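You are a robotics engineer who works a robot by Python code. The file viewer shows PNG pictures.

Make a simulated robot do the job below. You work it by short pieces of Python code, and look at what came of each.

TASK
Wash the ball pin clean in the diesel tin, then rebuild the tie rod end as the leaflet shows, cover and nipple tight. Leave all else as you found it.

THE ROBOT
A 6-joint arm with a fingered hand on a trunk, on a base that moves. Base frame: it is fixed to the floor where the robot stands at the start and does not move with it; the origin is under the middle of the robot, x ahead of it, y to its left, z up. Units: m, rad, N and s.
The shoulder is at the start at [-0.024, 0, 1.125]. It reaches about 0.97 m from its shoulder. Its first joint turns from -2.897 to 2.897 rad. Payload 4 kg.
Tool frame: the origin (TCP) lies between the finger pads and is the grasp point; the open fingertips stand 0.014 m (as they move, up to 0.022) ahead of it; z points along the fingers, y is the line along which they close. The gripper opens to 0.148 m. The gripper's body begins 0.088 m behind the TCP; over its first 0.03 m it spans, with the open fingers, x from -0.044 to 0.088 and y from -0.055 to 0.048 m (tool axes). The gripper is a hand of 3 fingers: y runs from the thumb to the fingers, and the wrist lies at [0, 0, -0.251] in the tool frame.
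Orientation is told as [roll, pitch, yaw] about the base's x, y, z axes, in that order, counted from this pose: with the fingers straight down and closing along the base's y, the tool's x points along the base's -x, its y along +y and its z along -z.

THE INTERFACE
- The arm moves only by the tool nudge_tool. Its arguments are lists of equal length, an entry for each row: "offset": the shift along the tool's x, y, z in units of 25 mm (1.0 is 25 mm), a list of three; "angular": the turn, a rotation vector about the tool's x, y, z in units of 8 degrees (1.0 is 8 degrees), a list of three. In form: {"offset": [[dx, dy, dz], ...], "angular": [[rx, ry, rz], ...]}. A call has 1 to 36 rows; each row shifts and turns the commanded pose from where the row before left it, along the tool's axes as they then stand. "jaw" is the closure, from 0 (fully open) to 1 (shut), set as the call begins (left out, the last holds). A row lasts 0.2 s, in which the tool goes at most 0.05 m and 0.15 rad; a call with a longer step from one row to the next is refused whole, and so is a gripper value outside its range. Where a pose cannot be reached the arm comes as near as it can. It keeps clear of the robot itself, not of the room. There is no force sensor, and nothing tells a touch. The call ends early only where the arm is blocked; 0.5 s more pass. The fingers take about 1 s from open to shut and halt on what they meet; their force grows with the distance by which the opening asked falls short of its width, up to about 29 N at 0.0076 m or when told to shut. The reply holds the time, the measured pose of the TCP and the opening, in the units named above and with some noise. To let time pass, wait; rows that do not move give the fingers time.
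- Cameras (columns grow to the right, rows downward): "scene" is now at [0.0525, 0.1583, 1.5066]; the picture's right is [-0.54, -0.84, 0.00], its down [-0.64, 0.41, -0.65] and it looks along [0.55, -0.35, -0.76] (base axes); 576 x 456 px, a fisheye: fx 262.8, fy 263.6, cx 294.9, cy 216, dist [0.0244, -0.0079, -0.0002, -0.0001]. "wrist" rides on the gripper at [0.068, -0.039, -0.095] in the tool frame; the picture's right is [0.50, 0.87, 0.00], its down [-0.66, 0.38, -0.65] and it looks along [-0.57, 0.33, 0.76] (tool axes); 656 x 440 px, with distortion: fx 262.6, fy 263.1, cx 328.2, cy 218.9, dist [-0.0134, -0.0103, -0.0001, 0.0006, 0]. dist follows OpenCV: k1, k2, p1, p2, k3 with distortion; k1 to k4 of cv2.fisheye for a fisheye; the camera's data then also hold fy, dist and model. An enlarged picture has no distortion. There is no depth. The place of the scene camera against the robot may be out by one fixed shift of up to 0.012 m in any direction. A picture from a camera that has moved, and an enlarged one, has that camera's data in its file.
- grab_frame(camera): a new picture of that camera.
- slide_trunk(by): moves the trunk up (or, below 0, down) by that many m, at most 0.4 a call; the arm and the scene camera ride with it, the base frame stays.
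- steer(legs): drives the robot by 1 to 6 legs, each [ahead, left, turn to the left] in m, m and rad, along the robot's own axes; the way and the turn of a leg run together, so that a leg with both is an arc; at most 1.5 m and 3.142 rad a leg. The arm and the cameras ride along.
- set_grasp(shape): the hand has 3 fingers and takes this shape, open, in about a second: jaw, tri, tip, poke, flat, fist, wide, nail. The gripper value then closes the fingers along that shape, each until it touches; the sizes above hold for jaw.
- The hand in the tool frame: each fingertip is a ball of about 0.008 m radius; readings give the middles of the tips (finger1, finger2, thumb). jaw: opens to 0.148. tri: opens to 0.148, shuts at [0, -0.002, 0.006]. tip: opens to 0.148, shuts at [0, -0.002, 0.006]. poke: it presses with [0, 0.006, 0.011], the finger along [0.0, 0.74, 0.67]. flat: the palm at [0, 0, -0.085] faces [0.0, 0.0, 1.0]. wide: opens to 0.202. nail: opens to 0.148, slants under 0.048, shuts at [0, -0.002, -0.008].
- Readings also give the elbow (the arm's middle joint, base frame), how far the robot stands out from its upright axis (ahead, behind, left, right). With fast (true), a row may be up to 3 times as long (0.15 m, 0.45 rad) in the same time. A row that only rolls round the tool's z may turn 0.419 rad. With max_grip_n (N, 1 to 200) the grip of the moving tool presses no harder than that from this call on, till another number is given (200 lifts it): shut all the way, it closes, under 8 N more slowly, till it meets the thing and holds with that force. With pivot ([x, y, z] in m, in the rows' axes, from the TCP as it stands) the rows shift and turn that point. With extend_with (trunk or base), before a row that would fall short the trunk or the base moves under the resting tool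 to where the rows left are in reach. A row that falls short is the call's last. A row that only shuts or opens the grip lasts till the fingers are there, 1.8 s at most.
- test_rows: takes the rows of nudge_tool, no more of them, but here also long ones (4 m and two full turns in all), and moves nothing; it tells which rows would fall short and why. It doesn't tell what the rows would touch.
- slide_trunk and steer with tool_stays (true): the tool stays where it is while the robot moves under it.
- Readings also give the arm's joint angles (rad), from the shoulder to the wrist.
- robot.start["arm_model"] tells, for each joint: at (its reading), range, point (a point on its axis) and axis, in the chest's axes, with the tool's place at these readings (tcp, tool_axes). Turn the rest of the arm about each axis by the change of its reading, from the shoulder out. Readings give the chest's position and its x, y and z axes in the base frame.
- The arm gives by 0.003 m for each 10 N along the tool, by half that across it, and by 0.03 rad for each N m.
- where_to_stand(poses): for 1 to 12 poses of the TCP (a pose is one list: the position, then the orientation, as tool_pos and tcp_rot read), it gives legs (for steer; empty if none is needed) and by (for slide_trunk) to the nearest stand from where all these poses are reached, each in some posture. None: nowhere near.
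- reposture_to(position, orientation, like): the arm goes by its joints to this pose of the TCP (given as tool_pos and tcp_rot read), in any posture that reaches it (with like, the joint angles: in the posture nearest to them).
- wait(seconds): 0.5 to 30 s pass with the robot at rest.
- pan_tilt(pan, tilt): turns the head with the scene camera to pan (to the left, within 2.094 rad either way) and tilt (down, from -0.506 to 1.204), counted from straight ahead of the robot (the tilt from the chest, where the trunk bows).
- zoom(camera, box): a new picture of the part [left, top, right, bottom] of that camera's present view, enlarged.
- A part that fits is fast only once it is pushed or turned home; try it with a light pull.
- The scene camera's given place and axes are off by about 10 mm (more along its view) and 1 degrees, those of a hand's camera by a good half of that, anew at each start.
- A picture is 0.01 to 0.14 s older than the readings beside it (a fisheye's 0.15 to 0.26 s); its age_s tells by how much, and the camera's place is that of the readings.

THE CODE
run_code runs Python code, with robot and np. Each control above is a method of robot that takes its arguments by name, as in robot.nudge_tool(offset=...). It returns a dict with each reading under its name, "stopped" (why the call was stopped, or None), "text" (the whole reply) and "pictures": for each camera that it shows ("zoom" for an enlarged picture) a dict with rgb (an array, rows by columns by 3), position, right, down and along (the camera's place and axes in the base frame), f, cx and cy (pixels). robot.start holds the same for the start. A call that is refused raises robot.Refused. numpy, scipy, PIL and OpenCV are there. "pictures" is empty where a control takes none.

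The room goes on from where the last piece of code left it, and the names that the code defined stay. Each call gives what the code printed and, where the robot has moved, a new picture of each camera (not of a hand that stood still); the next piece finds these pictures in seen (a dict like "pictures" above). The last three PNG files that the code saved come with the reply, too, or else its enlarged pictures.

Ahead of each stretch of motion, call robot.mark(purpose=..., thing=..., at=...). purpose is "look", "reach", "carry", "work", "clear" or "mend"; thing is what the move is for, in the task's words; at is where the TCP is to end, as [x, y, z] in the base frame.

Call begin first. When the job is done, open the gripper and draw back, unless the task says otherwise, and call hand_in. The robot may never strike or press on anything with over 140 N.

Request:
begin()

```text
The code runs in /workdir/runs/start0.
time: 0.0
tool_pos: [0.2247, -0.3539, 1.043]
tcp_rot: [-0.002, 0.001, 0.001]
finger_gap: 0.148
shape: jaw
fingertips: [[0.0711, 0.0408, 0.0063], [-0.0708, 0.0416, 0.006], [0.0002, -0.0818, 0.0065]]
joint angles: [1.004, 0.195, 0.0, 1.965, 0.141, 0.913, -2.658]
elbow: [0.0792, -0.0948, 1.4745]
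trunk travel left (down, up): [-0.275, 0.042]
robot x, y, heading: [-0.0008, 0.0003, 0.0]
stands out: [0.307, 0.278, 0.358, 0.444]
chest position: [-0.0543, -0.0005, 1.1292]
chest axes: [[0.9912, 0.0, -0.1322], [0.0, 1.0, 0.0], [0.1322, 0.0, 0.9912]]
head pan, tilt: [-0.572, 0.859]
at 0 s; pictures: scene, wrist
```

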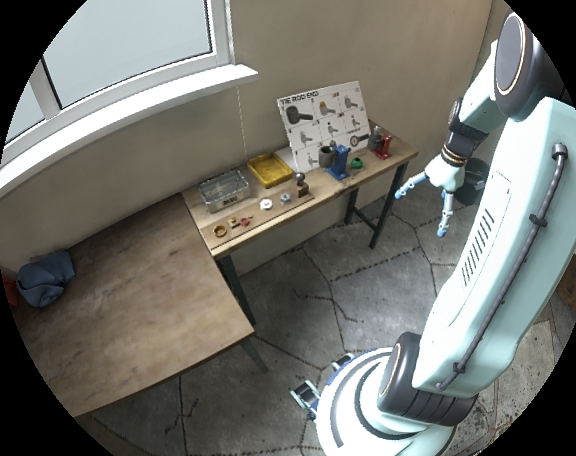

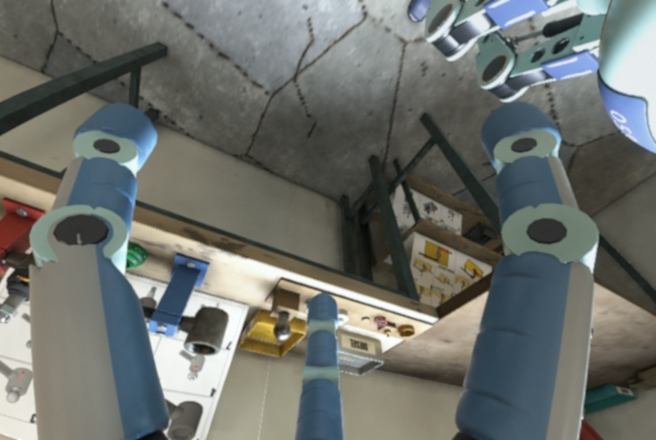

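```python
from PIL import Image
import cv2, json
print(robot.start.keys())
print(robot.start['arm_model'])
for k,v in robot.start['pictures'].items():
    print(k,{a:(b if a!='rgb' else b.shape) for a,b in v.items()})
def save(p,name,s=1):
    im=Image.fromarray(p['rgb'] if isinstance(p,dict) else p)
    if s!=1: im=im.resize((int(im.width*s),int(im.height*s)),Image.LANCZOS)
    im.save(name)
r=robot.zoom(camera='scene',box=[270,75,380,175])
z1=r['pictures']['zoom']
print({a:(b if a!='rgb' else b.shape) for a,b in z1.items()})
save(z1,'z1.png')
r=robot.zoom(camera='scene',box=[190,150,320,250])
z2=r['pictures']['zoom']
save(z2,'z2.png')
r=robot.zoom(camera='scene',box=[305,110,415,200])
z3=r['pictures']['zoom']
save(z3,'z3.png')
```

```text
dict_keys(['stopped', 'text', 'time', 'tool_pos', 'tcp_rot', 'finger_gap', 'shape', 'fingertips', 'joint angles', 'elbow', 'trunk travel left (down, up)', 'robot x, y, heading', 'stands out', 'chest position', 'chest axes', 'head pan, tilt', 'pictures', 'arm_model'])
{'at': [1.00356, 0.19583, 0.0, 1.96542, 0.14172, 0.91368, -2.65744], 'range': [[-2.86234, 2.86234], [-1.46608, 2.05949], [0.0, 0.0], [0.03491, 2.56563], [-2.86234, 2.86234], [-2.00713, 2.00713], [-3.00197, 3.00197]], 'point': [[0.03, 0.0, -0.1675], [0.03, 0.0, 0.0], [0.0417, -0.0184, 0.1102], [0.0892, -0.0929, 0.3599], [0.1499, -0.1882, 0.3299], [0.2548, -0.3529, 0.199], [0.2641, -0.3529, 0.1297]], 'axis': [[0.0, 0.0, -1.0], [0.8434, 0.5373, 0.0], [0.0, 0.0, 0.0], [0.8434, 0.5373, 0.0], [0.4463, -0.7006, -0.5567], [0.8772, 0.4656, 0.1173], [0.1325, 0.0, -0.9912]], 'slides': [False, False, False, False, False, False, False], 'tcp': [0.288, -0.3529, -0.0494], 'tool_axes': [[-0.9912, -0.0001, -0.1325], [-0.0001, 1.0, 0.0], [0.1325, 0.0, -0.9912]]}
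scene {'position': array([0.0525, 0.1583, 1.5066]), 'right': array([-0.5415, -0.8407,  0.    ]), 'down': array([-0.6365,  0.4099, -0.6534]), 'along': array([ 0.5493, -0.3538, -0.757 ]), 'f': 262.8, 'cx': 294.9, 'cy': 216.0, 'fy': 263.6, 'dist': array([ 0.0244, -0.0079, -0.0002, -0.0001]), 'model': 'fisheye', 'age_s': 0.194, 'rgb': (456, 576, 3)}
wrist {'position': array([ 0.1577, -0.3922,  1.1363]), 'right': array([-5.005e-01,  8.657e-01,  5.000e-04]), 'down': array([0.6554, 0.3785, 0.6536]), 'along': array([ 0.5657,  0.3275, -0.7568]), 'f': 262.6, 'cx': 328.2, 'cy': 218.9, 'fy': 263.1, 'dist': array([-0.0134, -0.0103, -0.0001,  0.0006,  0.    ]), 'model': 'radial', 'age_s': 0.128, 'rgb': (440, 656, 3)}
{'position': array([0.0525, 0.1583, 1.5066]), 'right': array([-0.5415, -0.8407,  0.    ]), 'down': array([-0.6365,  0.4099, -0.6534]), 'along': array([ 0.5493, -0.3538, -0.757 ]), 'f': 1214.6, 'cx': 126.5, 'cy': 754.3, 'age_s': 0.194, 'rgb': (576, 576, 3)}
at 0 s; pictures: z1.png, z2.png, z3.png
```

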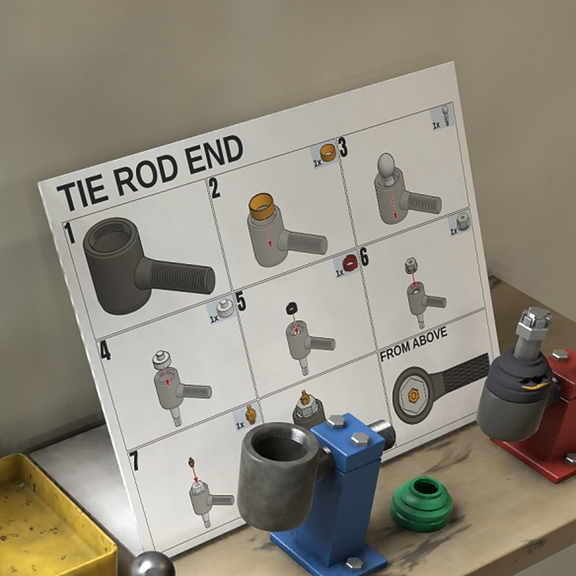

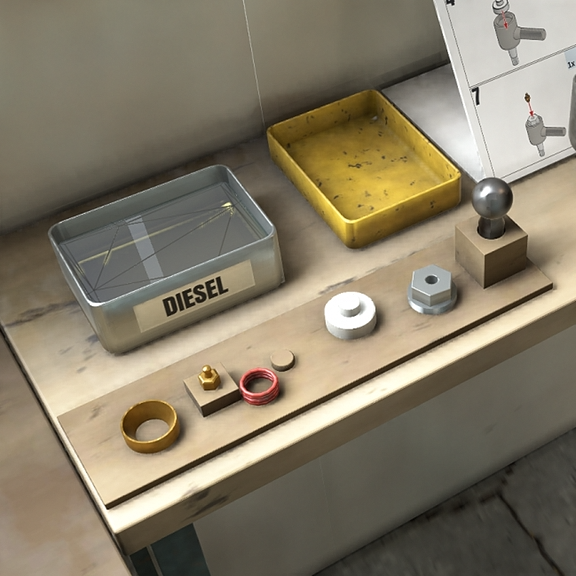

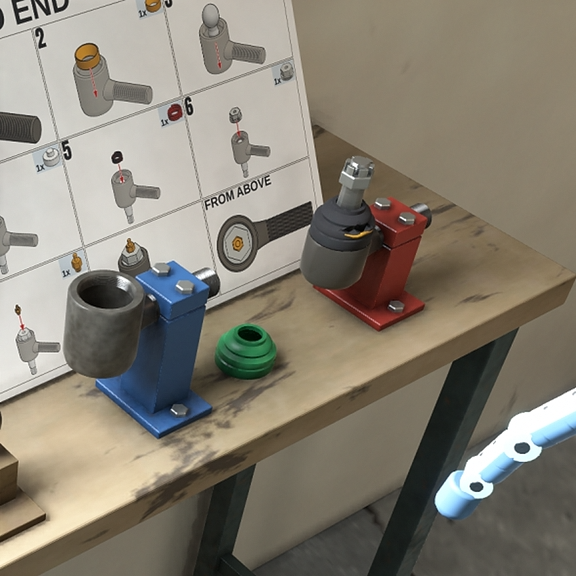

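```python
def zoom(box,name,cam='scene',s=1):
    r=robot.zoom(camera=cam,box=box)
    p=r['pictures']['zoom']; save(p,name,s); return p
za=zoom([280,88,335,143],'z1.png',s=1.6)
zb=zoom([315,80,370,135],'z2.png',s=1.6)
zc=zoom([288,118,343,173],'z3.png',s=1.6)
```

```text
at 0 s; pictures: z1.png, z2.png, z3.png
```

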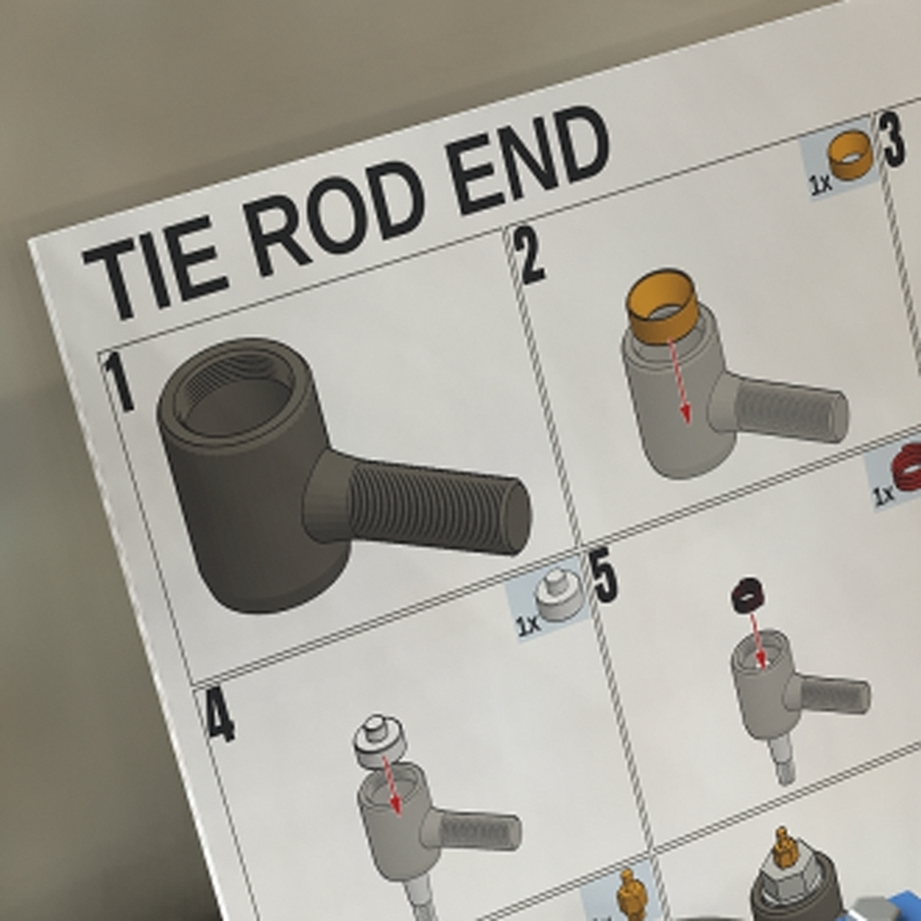

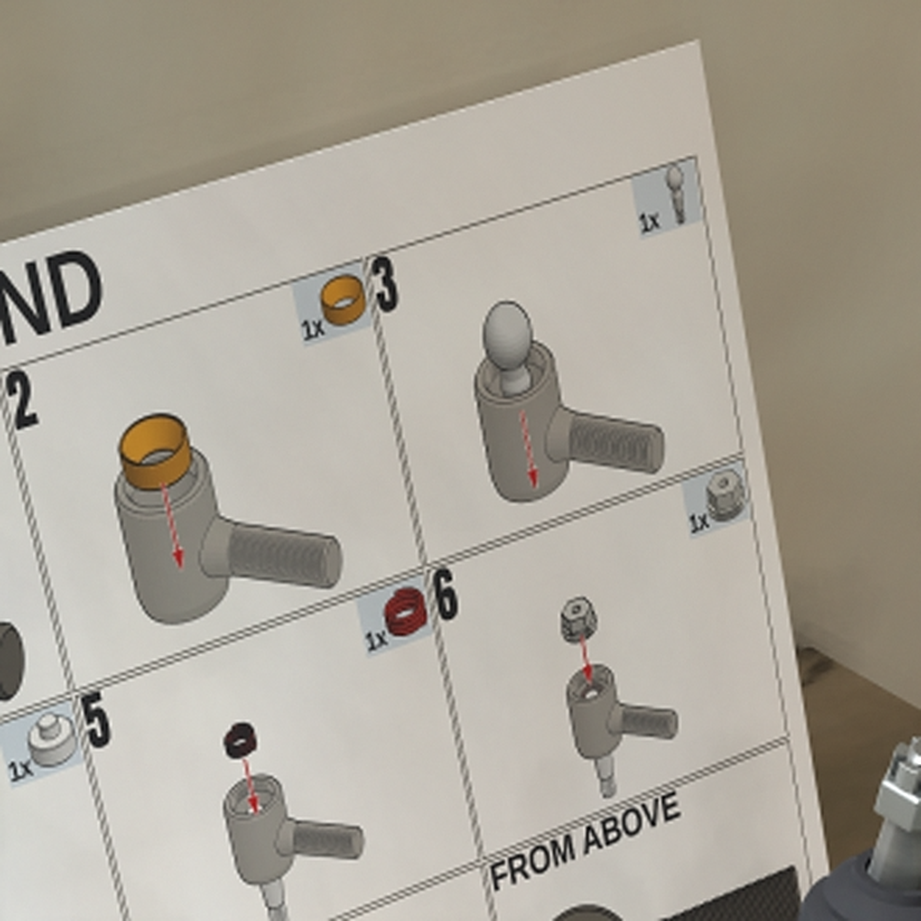

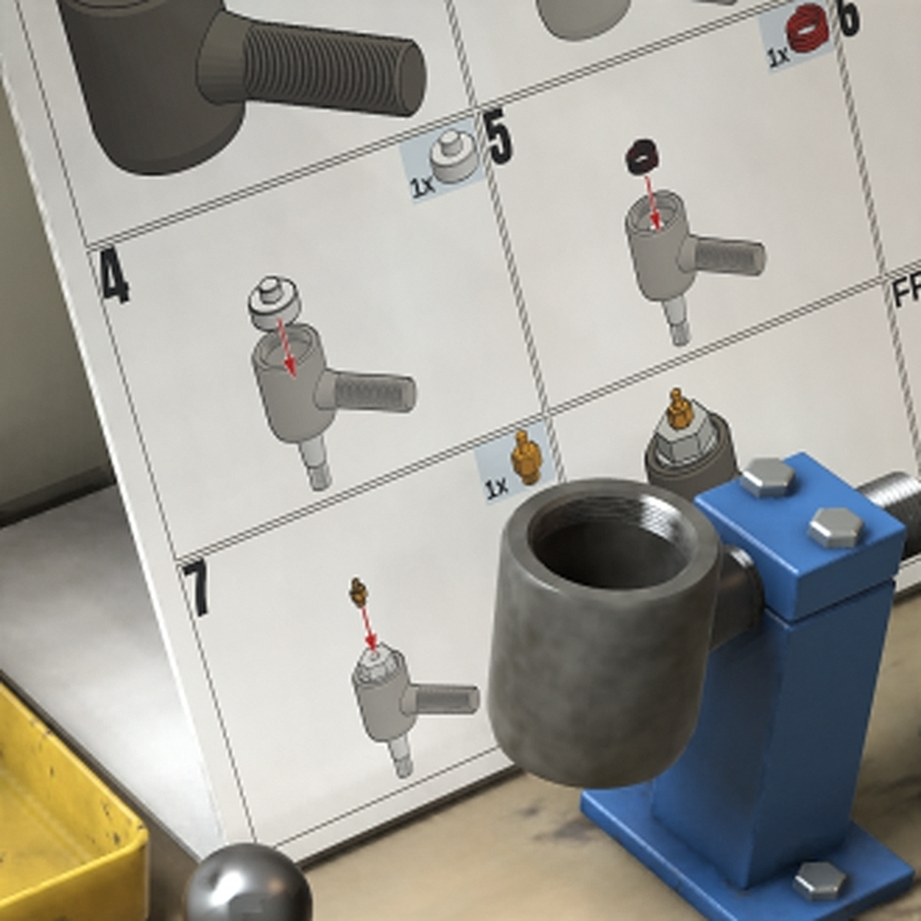

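```python
zd=zoom([208,205,258,245],'z1.png',s=1.6)
ze=zoom([255,168,315,218],'z2.png',s=1.6)
zf=zoom([195,160,255,220],'z3.png',s=1.6)
print({a:(b if a!='rgb' else b.shape) for a,b in zd.items()})
```

```text
{'position': array([0.0525, 0.1583, 1.5066]), 'right': array([-0.5415, -0.8407,  0.    ]), 'down': array([-0.6365,  0.4099, -0.6534]), 'along': array([ 0.5493, -0.3538, -0.757 ]), 'f': 2148.7, 'cx': 808.8, 'cy': 211.4, 'age_s': 0.194, 'rgb': (576, 576, 3)}
at 0 s; pictures: z1.png, z2.png, z3.png
```

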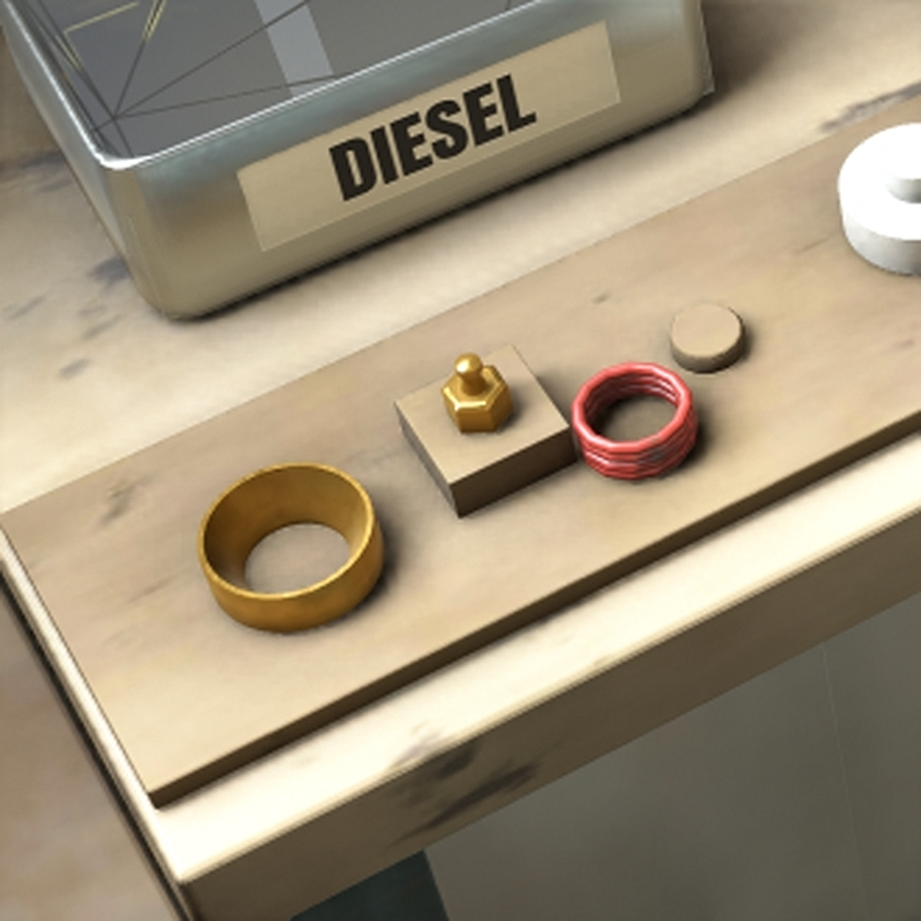

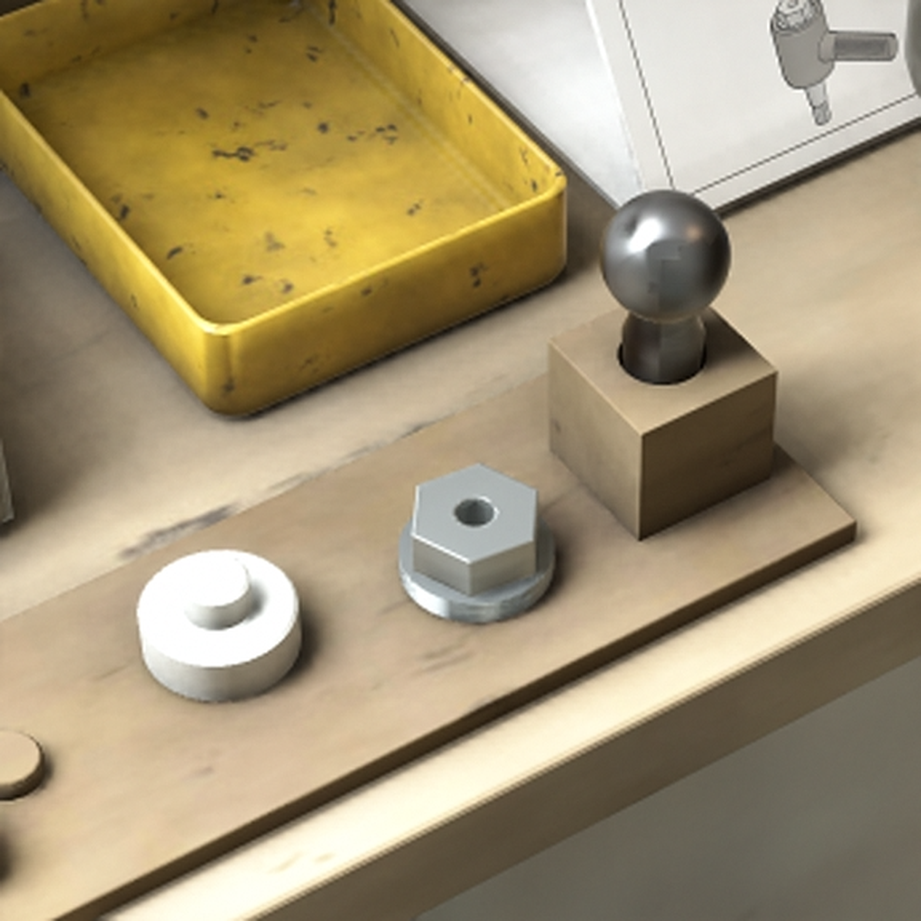

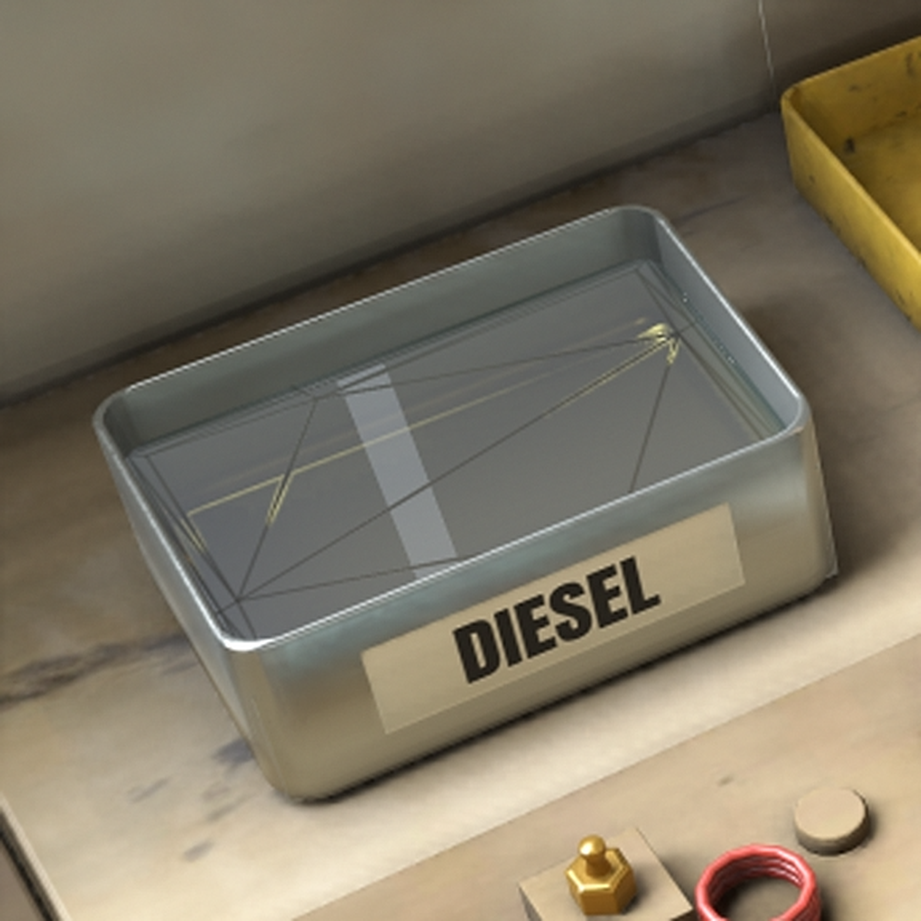

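```python
wa=zoom([330,290,440,380],'z1.png',cam='wrist',s=1.4)
wb=zoom([240,270,350,370],'z2.png',cam='wrist',s=1.4)
wc=zoom([130,240,250,370],'z3.png',cam='wrist',s=1.4)
for w in (wa,wb,wc): print({a:(b if a!='rgb' else b.shape) for a,b in w.items()})
```

```text
{'position': array([ 0.1577, -0.3922,  1.1363]), 'right': array([-5.005e-01,  8.657e-01,  5.000e-04]), 'down': array([0.6554, 0.3785, 0.6536]), 'along': array([ 0.5657,  0.3275, -0.7568]), 'f': 1274.2, 'cx': 49.8, 'cy': -344.8, 'age_s': 0.128, 'rgb': (444, 656, 3)}
{'position': array([ 0.1577, -0.3922,  1.1363]), 'right': array([-5.005e-01,  8.657e-01,  5.000e-04]), 'down': array([0.6554, 0.3785, 0.6536]), 'along': array([ 0.5657,  0.3275, -0.7568]), 'f': 1151.7, 'cx': 475.3, 'cy': -223.8, 'age_s': 0.128, 'rgb': (444, 656, 3)}
{'position': array([ 0.1577, -0.3922,  1.1363]), 'right': array([-5.005e-01,  8.657e-01,  5.000e-04]), 'down': array([0.6554, 0.3785, 0.6536]), 'along': array([ 0.5657,  0.3275, -0.7568]), 'f': 874.1, 'cx': 796.3, 'cy': -70.3, 'age_s': 0.128, 'rgb': (444, 656, 3)}
at 0 s; pictures: z1.png, z2.png, z3.png
```

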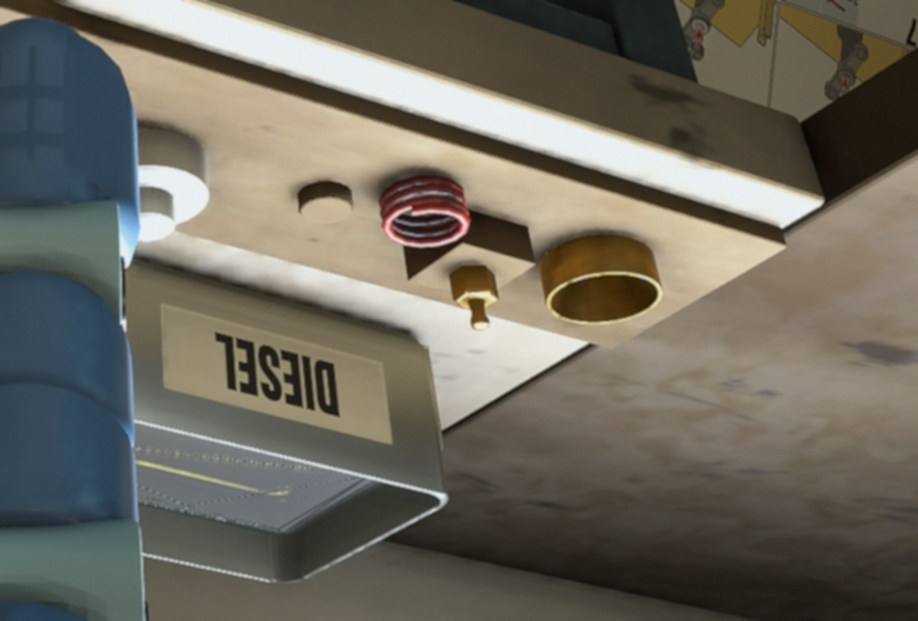

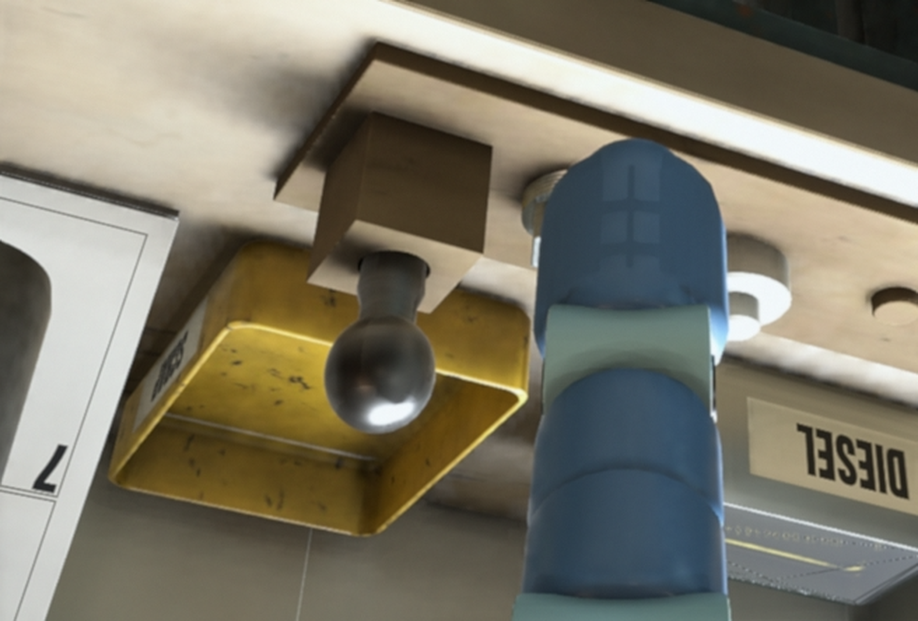

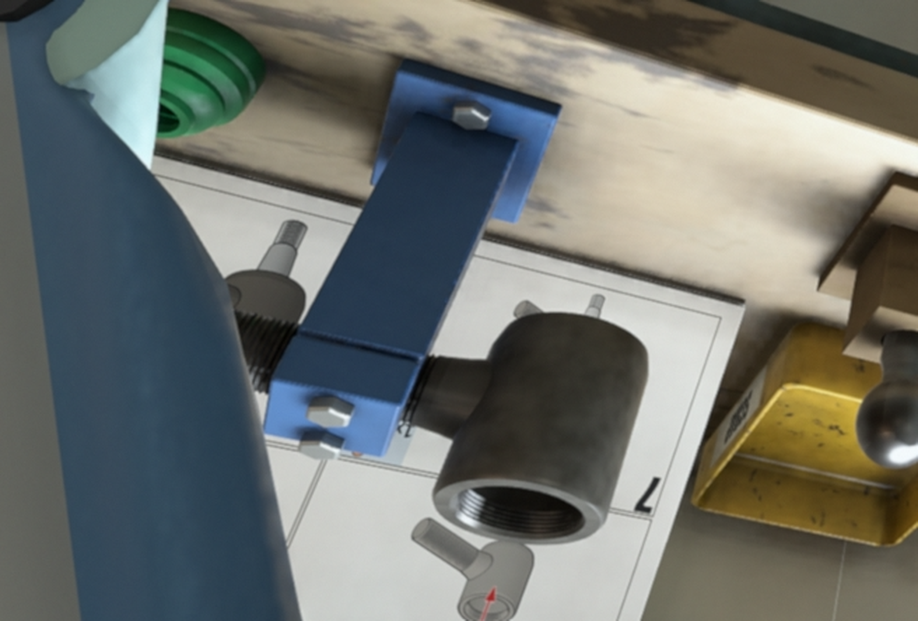

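```python
def ray(p,u,v,s=1):
    u=(u+0.5)/s-0.5; v=(v+0.5)/s-0.5
    fy=p.get('fy',p['f'])
    x=(u-p['cx'])/p['f']; y=(v-p['cy'])/fy
    m=p.get('model')
    if m=='fisheye':
        q=cv2.fisheye.undistortPoints(np.array([[[x,y]]],float),np.eye(3),np.array(p['dist'],float))[0,0]; x,y=q
    elif m=='radial':
        q=cv2.undistortPoints(np.array([[[x,y]]],float),np.eye(3),np.array(p['dist'],float))[0,0]; x,y=q
    d=x*np.array(p['right'])+y*np.array(p['down'])+np.array(p['along'])
    return np.array(p['position'],float),d/np.linalg.norm(d)
def tri(*rays):
    A=np.zeros((3,3));b=np.zeros(3)
    for o,d in rays:
        M=np.eye(3)-np.outer(d,d);A+=M;b+=M@o
    x=np.linalg.solve(A,b)
    return x,[float(np.linalg.norm(np.cross(x-o,d))) for o,d in rays]
def onz(r,z):
    o,d=r; return o+d*(z-o[2])/d[2]
def proj(p,X,s=1):
    X=np.atleast_2d(X)-p['position']
    c=np.stack([X@p['right'],X@p['down'],X@p['along']],1)
    x=c[:,0]/c[:,2];y=c[:,1]/c[:,2]
    m=p.get('model')
    if m=='fisheye':
        q=cv2.fisheye.distortPoints(np.stack([x,y],1)[None],np.eye(3),np.array(p['dist'],float))[0];x,y=q.T
    elif m=='radial':
        q=cv2.projectPoints(c,np.zeros(3),np.zeros(3),np.eye(3),np.array(p['dist'],float))[0][:,0];x,y=q.T
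    u=x*p['f']+p['cx'];v=y*p.get('fy',p['f'])+p['cy']
    return np.stack([(u+.5)*s-.5,(v+.5)*s-.5],1)
np.set_printoptions(precision=4,suppress=True,linewidth=150)
pairs={'ball':(ray(ze,665,255,1.6),ray(wb,380,375,1.4)),
'board_fl':(ray(zd,155,794,1.6),ray(wa,785,244,1.4)),
'board_fr':(ray(ze,857,524,1.6),ray(wb,374,57,1.4)),
'nip_top':(ray(zd,468,367,1.6),ray(wa,480,322,1.4)),
'ring_top':(ray(zd,289,531,1.6),ray(wa,603,297,1.4)),
'spr_top':(ray(zd,633,407,1.6),ray(wa,426,224,1.4)),
'peg':(ray(zd,706,331,1.6),ray(wa,326,208,1.4)),
'blk_fl':(ray(ze,642,432,1.6),ray(wb,484,252,1.4)),
'blk_flb':(ray(ze,640,539,1.6),ray(wb,492,147,1.4)),
'housing':(ray(zc,608,535,1.6),ray(wc,518,511,1.4)),
'tin_fl':(ray(zf,235,645,1.6),ray(wa,445,499,1.4)),
'bench_fl':(ray(zd,187,882,1.6),ray(wa,822,202,1.4)),
}
for k,v in pairs.items(): print(k,*tri(*v))
```

```text
ball [ 0.6203 -0.2295  0.906 ] [0.006265036021094842, 0.006265036021094904]
board_fl [0.5699 0.1425 0.822 ] [0.004616872830030468, 0.004616872830030183]
board_fr [ 0.5715 -0.2626  0.8309] [0.005076570099266147, 0.005076570099266029]
nip_top [0.62   0.0343 0.8565] [0.005813374322517473, 0.005813374322517566]
ring_top [0.6123 0.0885 0.8376] [0.005392391956620066, 0.005392391956619798]
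spr_top [0.6021 0.001  0.8377] [0.005646739674409112, 0.005646739674409095]
peg [ 0.62   -0.0272  0.8315] [0.005914989928733097, 0.005914989928733028]
blk_fl [ 0.598  -0.2086  0.8705] [0.006441654639986098, 0.006441654639986306]
blk_flb [ 0.598  -0.2087  0.8314] [0.005597190340657855, 0.005597190340657912]
housing [ 0.641  -0.3562  0.9602] [0.007881732040768235, 0.007881732040768362]
tin_fl [0.7129 0.0868 0.8752] [0.007310148080781939, 0.0073101480807820345]
bench_fl [0.5497 0.1445 0.8139] [0.0037790052920197255, 0.0037790052920196964]
at 0 s; pictures: none, as the robot has not moved
```

```python
S0=robot.start['pictures']['scene']
for n,(u,v,z) in dict(tcorner=(254,329,0.815),tback=(181,192,0.815),tleft=(75,414,0.815),tleg=(265,371,0),benchleg_r=(372,247,0),benchleg_rb=(347,223,0),bench_fr=(418,152,0.82),benchleg_l=(254,325,0),sill=(258,73,1.15),wheel=(300,390,0.05),wheel2=(343,358,0.05)).items():
    print(n,onz(ray(S0,u,v),z))
zg=zoom([200,250,400,450],'z1.png',s=1.5)
zh=zoom([385,135,495,245],'z2.png',s=1.5)
zi=zoom([150,20,420,240],'z3.png',s=1.5)
```

```text
tcorner [0.28   0.1414 0.815 ]
tback [0.9111 0.153  0.815 ]
tleft [0.2674 0.7693 0.815 ]
tleg [0.3011 0.1914 0.    ]
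benchleg_r [ 0.6075 -0.848  -0.    ]
benchleg_rb [ 0.8762 -0.8367  0.    ]
bench_fr [ 0.5714 -0.8952  0.82  ]
benchleg_l [0.5698 0.1094 0.    ]
sill [ 1.0505 -0.3025  1.15  ]
wheel [0.1091 0.0907 0.05  ]
wheel2 [ 0.1245 -0.1956  0.05  ]
at 0 s; pictures: z1.png, z2.png, z3.png
```

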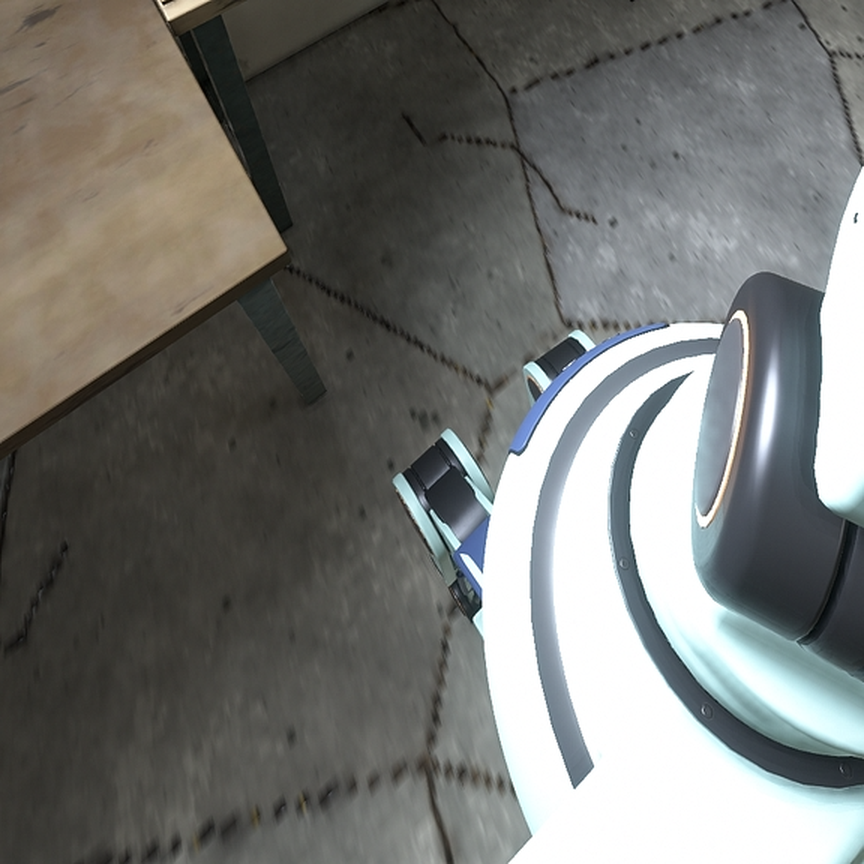

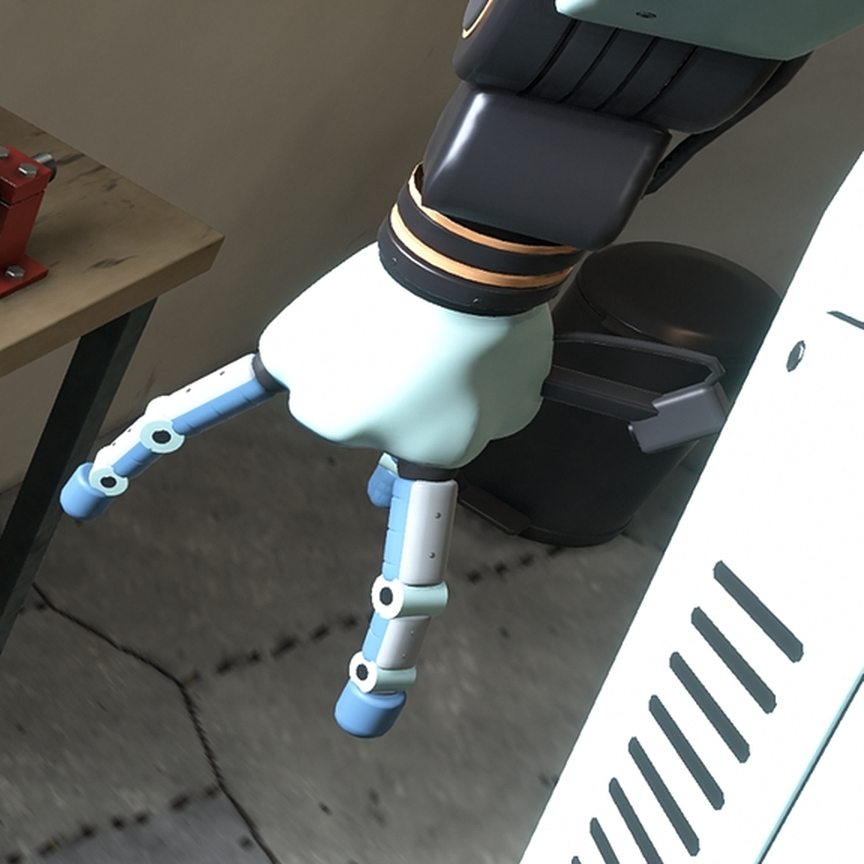

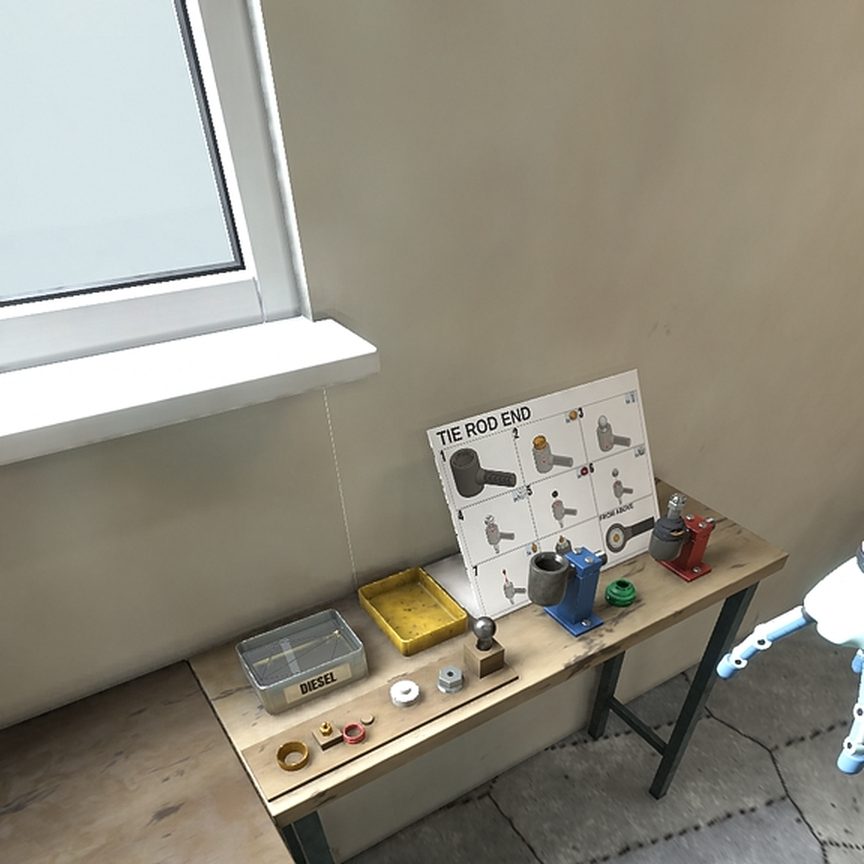

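```python
def width(p,u1,v1,u2,v2,X,s):
    o,d1=ray(p,u1,v1,s);o,d2=ray(p,u2,v2,s)
    return np.linalg.norm(d1-d2)*np.linalg.norm(np.array(X)-o)
print('ball',width(ze,600,255,730,255,[.62,-.23,.906],1.6), width(wb,324,375,436,375,[.62,-.23,.906],1.4))
print('neck',width(ze,622,345,706,345,[.62,-.23,.875],1.6))
print('seat',width(ze,137,615,300,615,[.62,-.1,.84],1.6),'boss',width(ze,186,582,249,582,[.62,-.1,.85],1.6))
print('cover',width(ze,399,565,555,565,[.62,-.17,.835],1.6),'hex',width(ze,413,515,537,515,[.62,-.17,.85],1.6))
print('ring',width(zd,198,531,381,531,[.612,.088,.84],1.6))
print('spring',width(zd,571,407,695,407,[.6,0,.84],1.6))
print('nip',width(zd,441,400,510,400,[.62,.03,.85],1.6))
print('housing',width(zc,499,535,719,535,[.641,-.356,.96],1.6),width(zc,528,535,694,535,[.641,-.356,.96],1.6))
for u,v in [(235,645),(803,425),(645,203),(95,410)]: print(onz(ray(zf,u,v,1.6),0.875))
zj=zoom([288,168,318,200],'z1.png',s=1.5)
zk=zoom([268,305,298,345],'z2.png',cam='wrist',s=1.5)
zl=zoom([335,120,385,170],'z3.png',s=1.5)
```

```text
ball 0.03412877981444859 0.03367410741014651
neck 0.022633244510341544
seat 0.042717215182733456 boss 0.016373942128181693
cover 0.04245727341647467 hex 0.03333443834617948
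ring 0.042751617228122506
spring 0.030494558539061797
nip 0.01665942169432029
housing 0.058212197872071506 0.043926331519894626
[0.7232 0.0837 0.875 ]
[ 0.7192 -0.0738  0.875 ]
[ 0.8283 -0.0771  0.875 ]
[0.8283 0.0846 0.875 ]
at 0 s; pictures: z1.png, z2.png, z3.png
```

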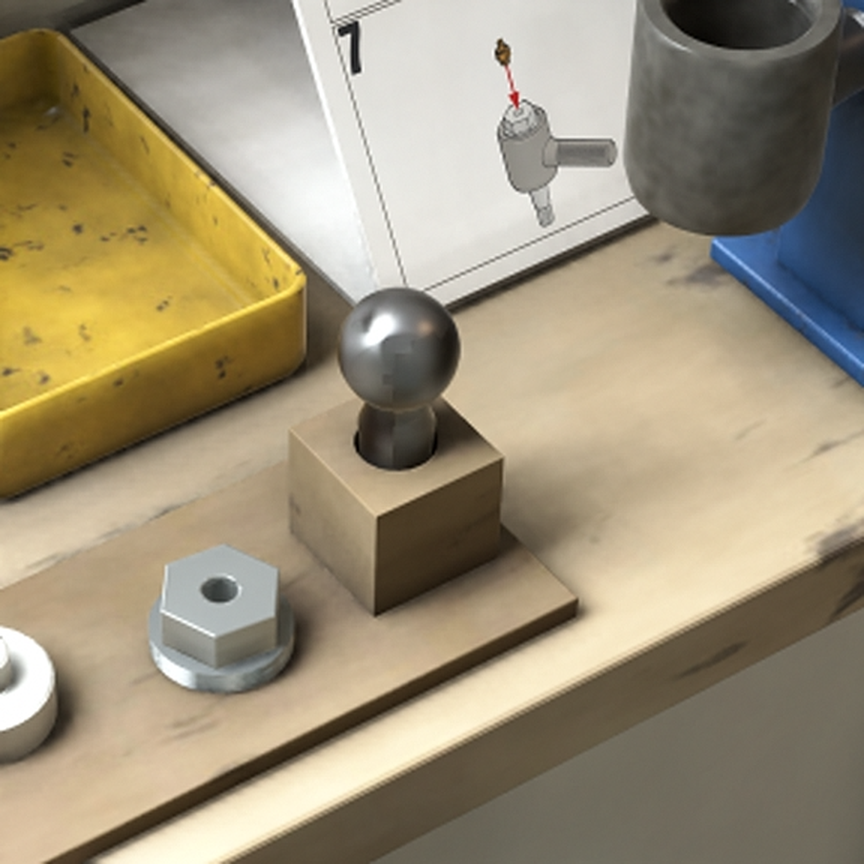

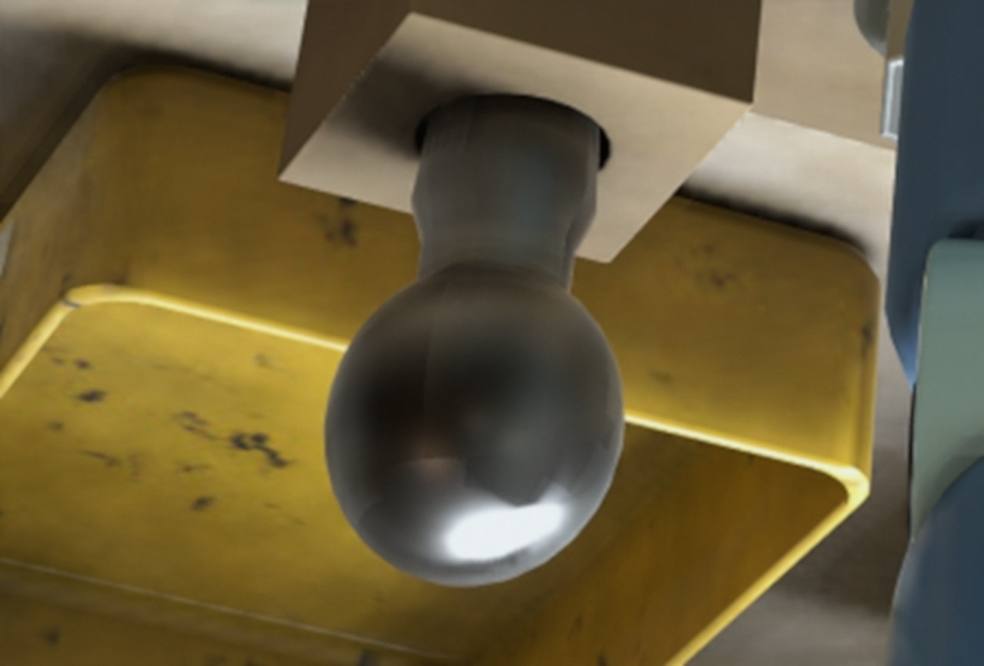

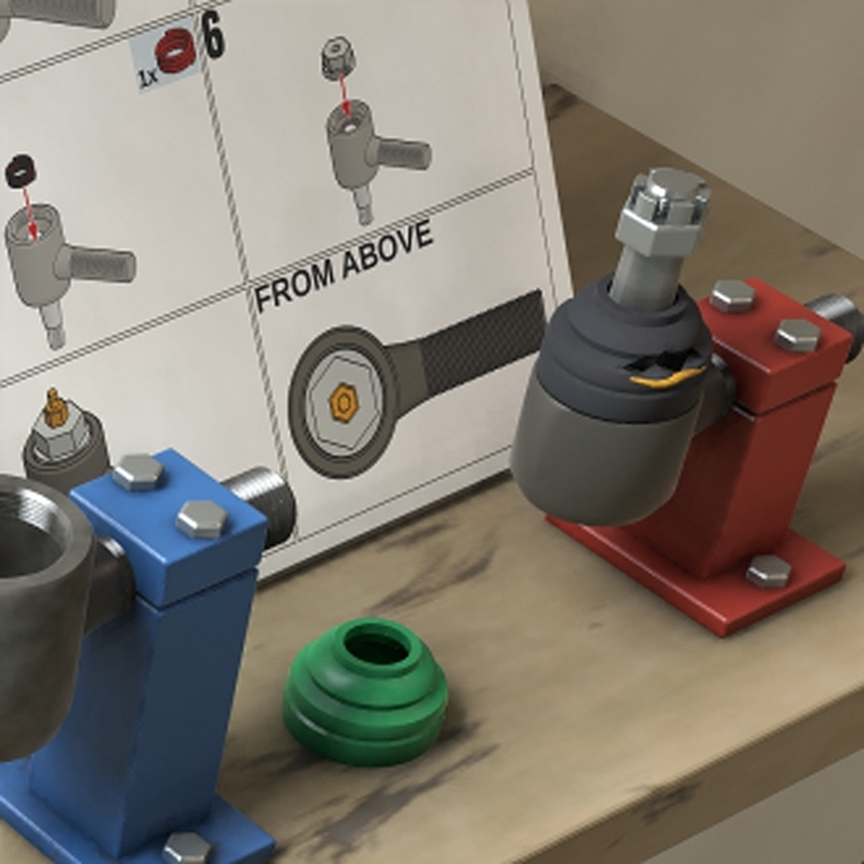

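```python
from scipy.spatial.transform import Rotation as Rot
from scipy.optimize import least_squares
AM=robot.start['arm_model']
q0=np.array(AM['at']);PTS=np.array(AM['point']);AX=np.array(AM['axis']);RNG=np.array(AM['range'])
R0=np.diag([-1.,1,-1])
def rpy2R(r): return Rot.from_euler('xyz',r).as_matrix()@R0
def R2rpy(R): return Rot.from_matrix(R@R0.T).as_euler('xyz')
def Rz(a): return Rot.from_rotvec([0,0,a]).as_matrix()
def fk_chest(q):
    R=np.eye(3);t=np.zeros(3);pts=[]
    for i in range(7):
        pts.append(R@PTS[i]+t)
        if i==2: continue
        a=AX[i]/np.linalg.norm(AX[i])
        Ri=Rot.from_rotvec(a*(q[i]-q0[i])).as_matrix()
        t=t+R@(PTS[i]-Ri@PTS[i]);R=R@Ri
    return R@np.array(AM['tcp'])+t,R@np.array(AM['tool_axes']).T,np.array(pts)
def chest_of(r): return np.array(r['chest position']),np.array(r['chest axes']).T
def chest_at(x,y,h,dz=0):
    c,Rc=chest_of(robot.start)
    return Rz(h)@c+[x,y,dz],Rz(h)@Rc
def fk(q,ch):
    p,R,pts=fk_chest(q);c,Rc=ch
    return Rc@p+c,Rc@R,pts@Rc.T+c
IDX=[0,1,3,4,5,6]
def ik(p,R,ch,qi):
    def f(x):
        q=np.zeros(7);q[IDX]=x
        a,b,_=fk(q,ch)
        return np.r_[a-p,0.3*Rot.from_matrix(b@R.T).as_rotvec()]
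    x0=np.clip(np.array(qi)[IDX],RNG[IDX,0]+1e-4,RNG[IDX,1]-1e-4)
    s=least_squares(f,x0,bounds=(RNG[IDX,0],RNG[IDX,1]))
    q=np.zeros(7);q[IDX]=s.x
    return q,np.linalg.norm(s.fun)
print(fk(robot.start['joint angles'],chest_of(robot.start))[:2],rpy2R(robot.start['tcp_rot']))
def tiltR(az,tilt,yaw):
    # fingers tilted from straight down by tilt, pointing toward azimuth az
    ax=np.array([np.sin(az),-np.cos(az),0])
    return Rot.from_rotvec(ax*tilt).as_matrix()@Rz(yaw)@R0
print(tiltR(0,1.2,0)[:,2])
for st in [(0.2,-0.22,0.0),(0.22,-0.22,0.5),(0.25,-0.2,0.6)]:
    ch=chest_at(*st)
    print('stand',st)
    for n,p in dict(ring=[.612,.088,.84],ringup=[.612,.088,1.0],tin=[.77,0,.845],tinup=[.77,0,.95],hous=[.641,-.356,.97],housup=[.641,-.356,1.06],ball=[.62,-.23,.905]).items():
        q,e=ik(np.array(p),rpy2R([0,0,1.5]),ch,q0*[0,1,1,1,1,1,0])
        print(n,q.round(2),round(e,4),fk(q,ch)[2][3].round(2))
print(robot.where_to_stand(poses=[[.612,.088,.84,0,0,0],[.77,0,.845,0,0,0],[.77,0,.97,0,0,0],[.641,-.356,1.06,0,0,0]]))
```

```text
(array([ 0.2246, -0.3539,  1.0427]), array([[-1.    , -0.0008,  0.0008],
       [-0.0008,  1.    , -0.002 ],
       [-0.0008, -0.002 , -1.    ]])) [[-1.    -0.001 -0.001]
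 [-0.001  1.    -0.002]
 [ 0.001 -0.002 -1.   ]]
[ 0.932   0.     -0.3624]
stand (0.2, -0.22, 0.0)
ring [-0.65  0.71  0.    1.73  2.86 -0.59  0.95] 0.0235 [ 0.43 -0.05  1.35]
ringup [-0.7   0.44  0.    1.69  2.86 -0.9   0.94] 0.041 [ 0.36 -0.09  1.43]
tin [-0.42  0.88  0.    1.32  2.86 -0.8   0.68] 0.0463 [ 0.49 -0.09  1.3 ]
tinup [-0.2   0.65  0.    1.49  0.34  0.79  3.  ] 0.1102 [ 0.46 -0.17  1.37]
hous [0.29 0.37 0.   1.85 0.05 0.79 2.88] 0.0 [ 0.38 -0.27  1.44]
housup [0.3  0.24 0.   1.76 0.05 1.02 2.89] 0.0 [ 0.34 -0.26  1.46]
ball [0.07 0.41 0.   2.04 0.13 0.55 3.  ] 0.0211 [ 0.4  -0.23  1.43]
stand (0.22, -0.22, 0.5)
ring [-0.16  0.68  0.    1.74 -0.04  0.6  -2.38] 0.0 [ 0.44 -0.05  1.36]
ringup [-0.17  0.4   0.    1.68 -0.03  0.93 -2.39] 0.0 [ 0.38 -0.1   1.43]
tin [ 0.11  0.86  0.    1.31  0.02  0.84 -2.7 ] 0.0 [ 0.51 -0.1   1.3 ]
tinup [ 0.12  0.7   0.    1.29  0.02  1.02 -2.7 ] 0.0 [ 0.48 -0.12  1.35]
hous [ 0.65  0.33  0.    2.   -0.15  0.68 -3.  ] 0.0648 [ 0.39 -0.23  1.45]
housup [ 0.64  0.19  0.    1.91 -0.13  0.92 -3.  ] 0.0741 [ 0.35 -0.23  1.47]
ball [ 0.45  0.39  0.    2.11  0.    0.53 -3.  ] 0.0192 [ 0.41 -0.2   1.43]
stand (0.25, -0.2, 0.6)
ring [-0.07  0.62  0.    1.87 -0.02  0.52 -2.39] 0.0 [ 0.45 -0.04  1.37]
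ringup [-0.07  0.32  0.    1.82 -0.01  0.87 -2.39] 0.0 [ 0.39 -0.09  1.44]
tin [ 0.22  0.78  0.    1.49  0.04  0.74 -2.72] 0.0 [ 0.52 -0.09  1.32]
tinup [ 0.23  0.61  0.    1.47  0.04  0.93 -2.72] 0.0 [ 0.49 -0.1   1.38]
hous [ 0.78  0.29  0.    2.11 -0.19  0.62 -3.  ] 0.0727 [ 0.41 -0.22  1.46]
housup [ 0.78  0.14  0.    2.01 -0.15  0.87 -3.  ] 0.0841 [ 0.36 -0.2   1.48]
ball [ 0.58  0.34  0.    2.22 -0.02  0.47 -3.  ] 0.0266 [ 0.43 -0.19  1.44]
{'stopped': None, 'text': 'legs: [[0.3, -0.15, 0.0]]\nby: 0.0', 'legs': [[0.3, -0.15, 0.0]], 'by': 0.0, 'pictures': {}}
at 0 s; pictures: scene, wrist
```

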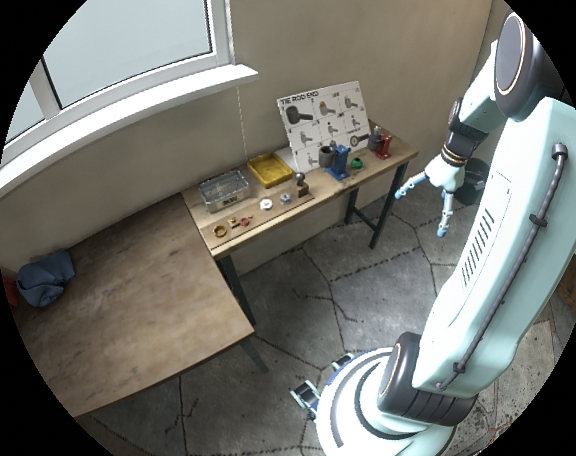

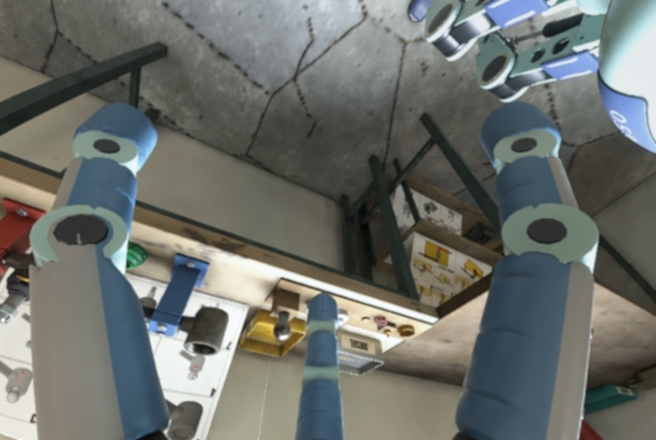

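```python
bl,_=tri(ray(ze,690,212,1.6),ray(wb,178,215,1.4));print('leaflet bl',bl,_)
bl=onz(ray(z1,140,558),0.82);print(bl)
o,d=ray(z1,39,181);print('tl',o+d*(bl[1]-o[1])/d[1])
print('bottom r',onz(ray(z3,298,272),0.82))
ch=chest_at(0.24,-0.22,0.55)
q=q0.copy()
print(fk(q0,ch)[0])
for n,p,r in [('pre',[.62,-.15,.95],[-1.22,0,0]),('ball',[.62,-.23,.905],[-1.22,0,0]),('up',[.62,-.23,.98],[-1.22,0,0]),('mid',[.68,-.1,.98],[-.6,0,0]),('tin',[.775,-.02,.92],[.2,0,0]),('tin',[.775,-.02,.845],[.2,0,0]),('ring',[.612,.088,.84],[0,0,.8]),('hous',[.641,-.356,.97],[0,0,.8])]:
    q,e=ik(np.array(p),rpy2R(r),ch,q); P=fk(q,ch)[2]
    print(n,q.round(2),round(e,4),P[3].round(2),P[5].round(2))
```

```text
leaflet bl [ 0.6938 -0.2884  0.8357] [0.010992019091943778, 0.010992019091943736]
[ 0.7336 -0.2943  0.82  ]
tl [ 0.8789 -0.2943  1.0895]
bottom r [ 0.724  -0.6783  0.82  ]
[ 0.6162 -0.4039  1.0422]
pre [-0.12  0.78  0.    1.75 -0.84  1.55 -0.36] 0.0 [ 0.47 -0.04  1.33] [0.62 0.09 1.04]
ball [ 0.01  0.82  0.    1.89 -0.96  1.38 -0.26] 0.0 [ 0.5  -0.07  1.31] [0.62 0.01 0.99]
up [ 0.01  0.64  0.    1.94 -0.95  1.45 -0.36] 0.0 [ 0.47 -0.08  1.37] [0.62 0.01 1.07]
mid [ 0.01  0.53  0.    1.67 -0.54  1.2  -0.73] 0.0 [ 0.44 -0.1   1.4 ] [0.68 0.04 1.19]
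tin [ 0.27  0.66  0.    1.49  0.31  0.83 -1.49] 0.0 [ 0.5  -0.14  1.36] [ 0.78 -0.07  1.17]
tin [ 0.26  0.79  0.    1.49  0.35  0.7  -1.55] 0.0 [ 0.52 -0.14  1.32] [ 0.78 -0.07  1.09]
ring [-0.14  0.65  0.    1.8  -0.03  0.56 -1.66] 0.0 [ 0.45 -0.05  1.36] [0.61 0.09 1.09]
hous [ 0.86  0.32  0.    2.02  0.15  0.73 -2.79] 0.0 [ 0.4  -0.26  1.45] [ 0.64 -0.36  1.22]
at 0 s; pictures: none, as the robot has not moved
```

```python
LOG=[]
def show(r):
    print('stopped',r['stopped'],'t',r.get('time'),'pos',r.get('tool_pos'),'rot',r.get('tcp_rot'),'gap',r.get('finger_gap'))
    print('q',r.get('joint angles'),'base',r.get('robot x, y, heading'),'chest',r.get('chest position'))
    print('tips',r.get('fingertips'))
robot.mark(purpose='reach',thing='ball pin',at=[0.616,-0.404,1.042])
r=robot.steer(legs=[[0.173,-0.280,0.55]])
print(r['text']);LAST=r
```

```text
time: 3.1
tool_pos: [0.6124, -0.3999, 1.0434]
tcp_rot: [0.001, 0.0, 0.545]
finger_gap: 0.148
shape: jaw
fingertips: [[0.0711, 0.0408, 0.0063], [-0.0708, 0.0416, 0.006], [0.0002, -0.0818, 0.0065]]
joint angles: [1.004, 0.195, 0.0, 1.965, 0.141, 0.915, -2.656]
elbow: [0.3599, -0.2534, 1.4733]
trunk travel left (down, up): [-0.275, 0.042]
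robot x, y, heading: [0.2404, -0.2158, 0.546]
stands out: [0.307, 0.278, 0.359, 0.443]
chest position: [0.192, -0.2407, 1.1292]
chest axes: [[0.8477, 0.5138, -0.132], [-0.5184, 0.8552, -0.0004], [0.1126, 0.0688, 0.9913]]
head pan, tilt: [-0.572, 0.859]
at 3 s; pictures: scene, wrist
```

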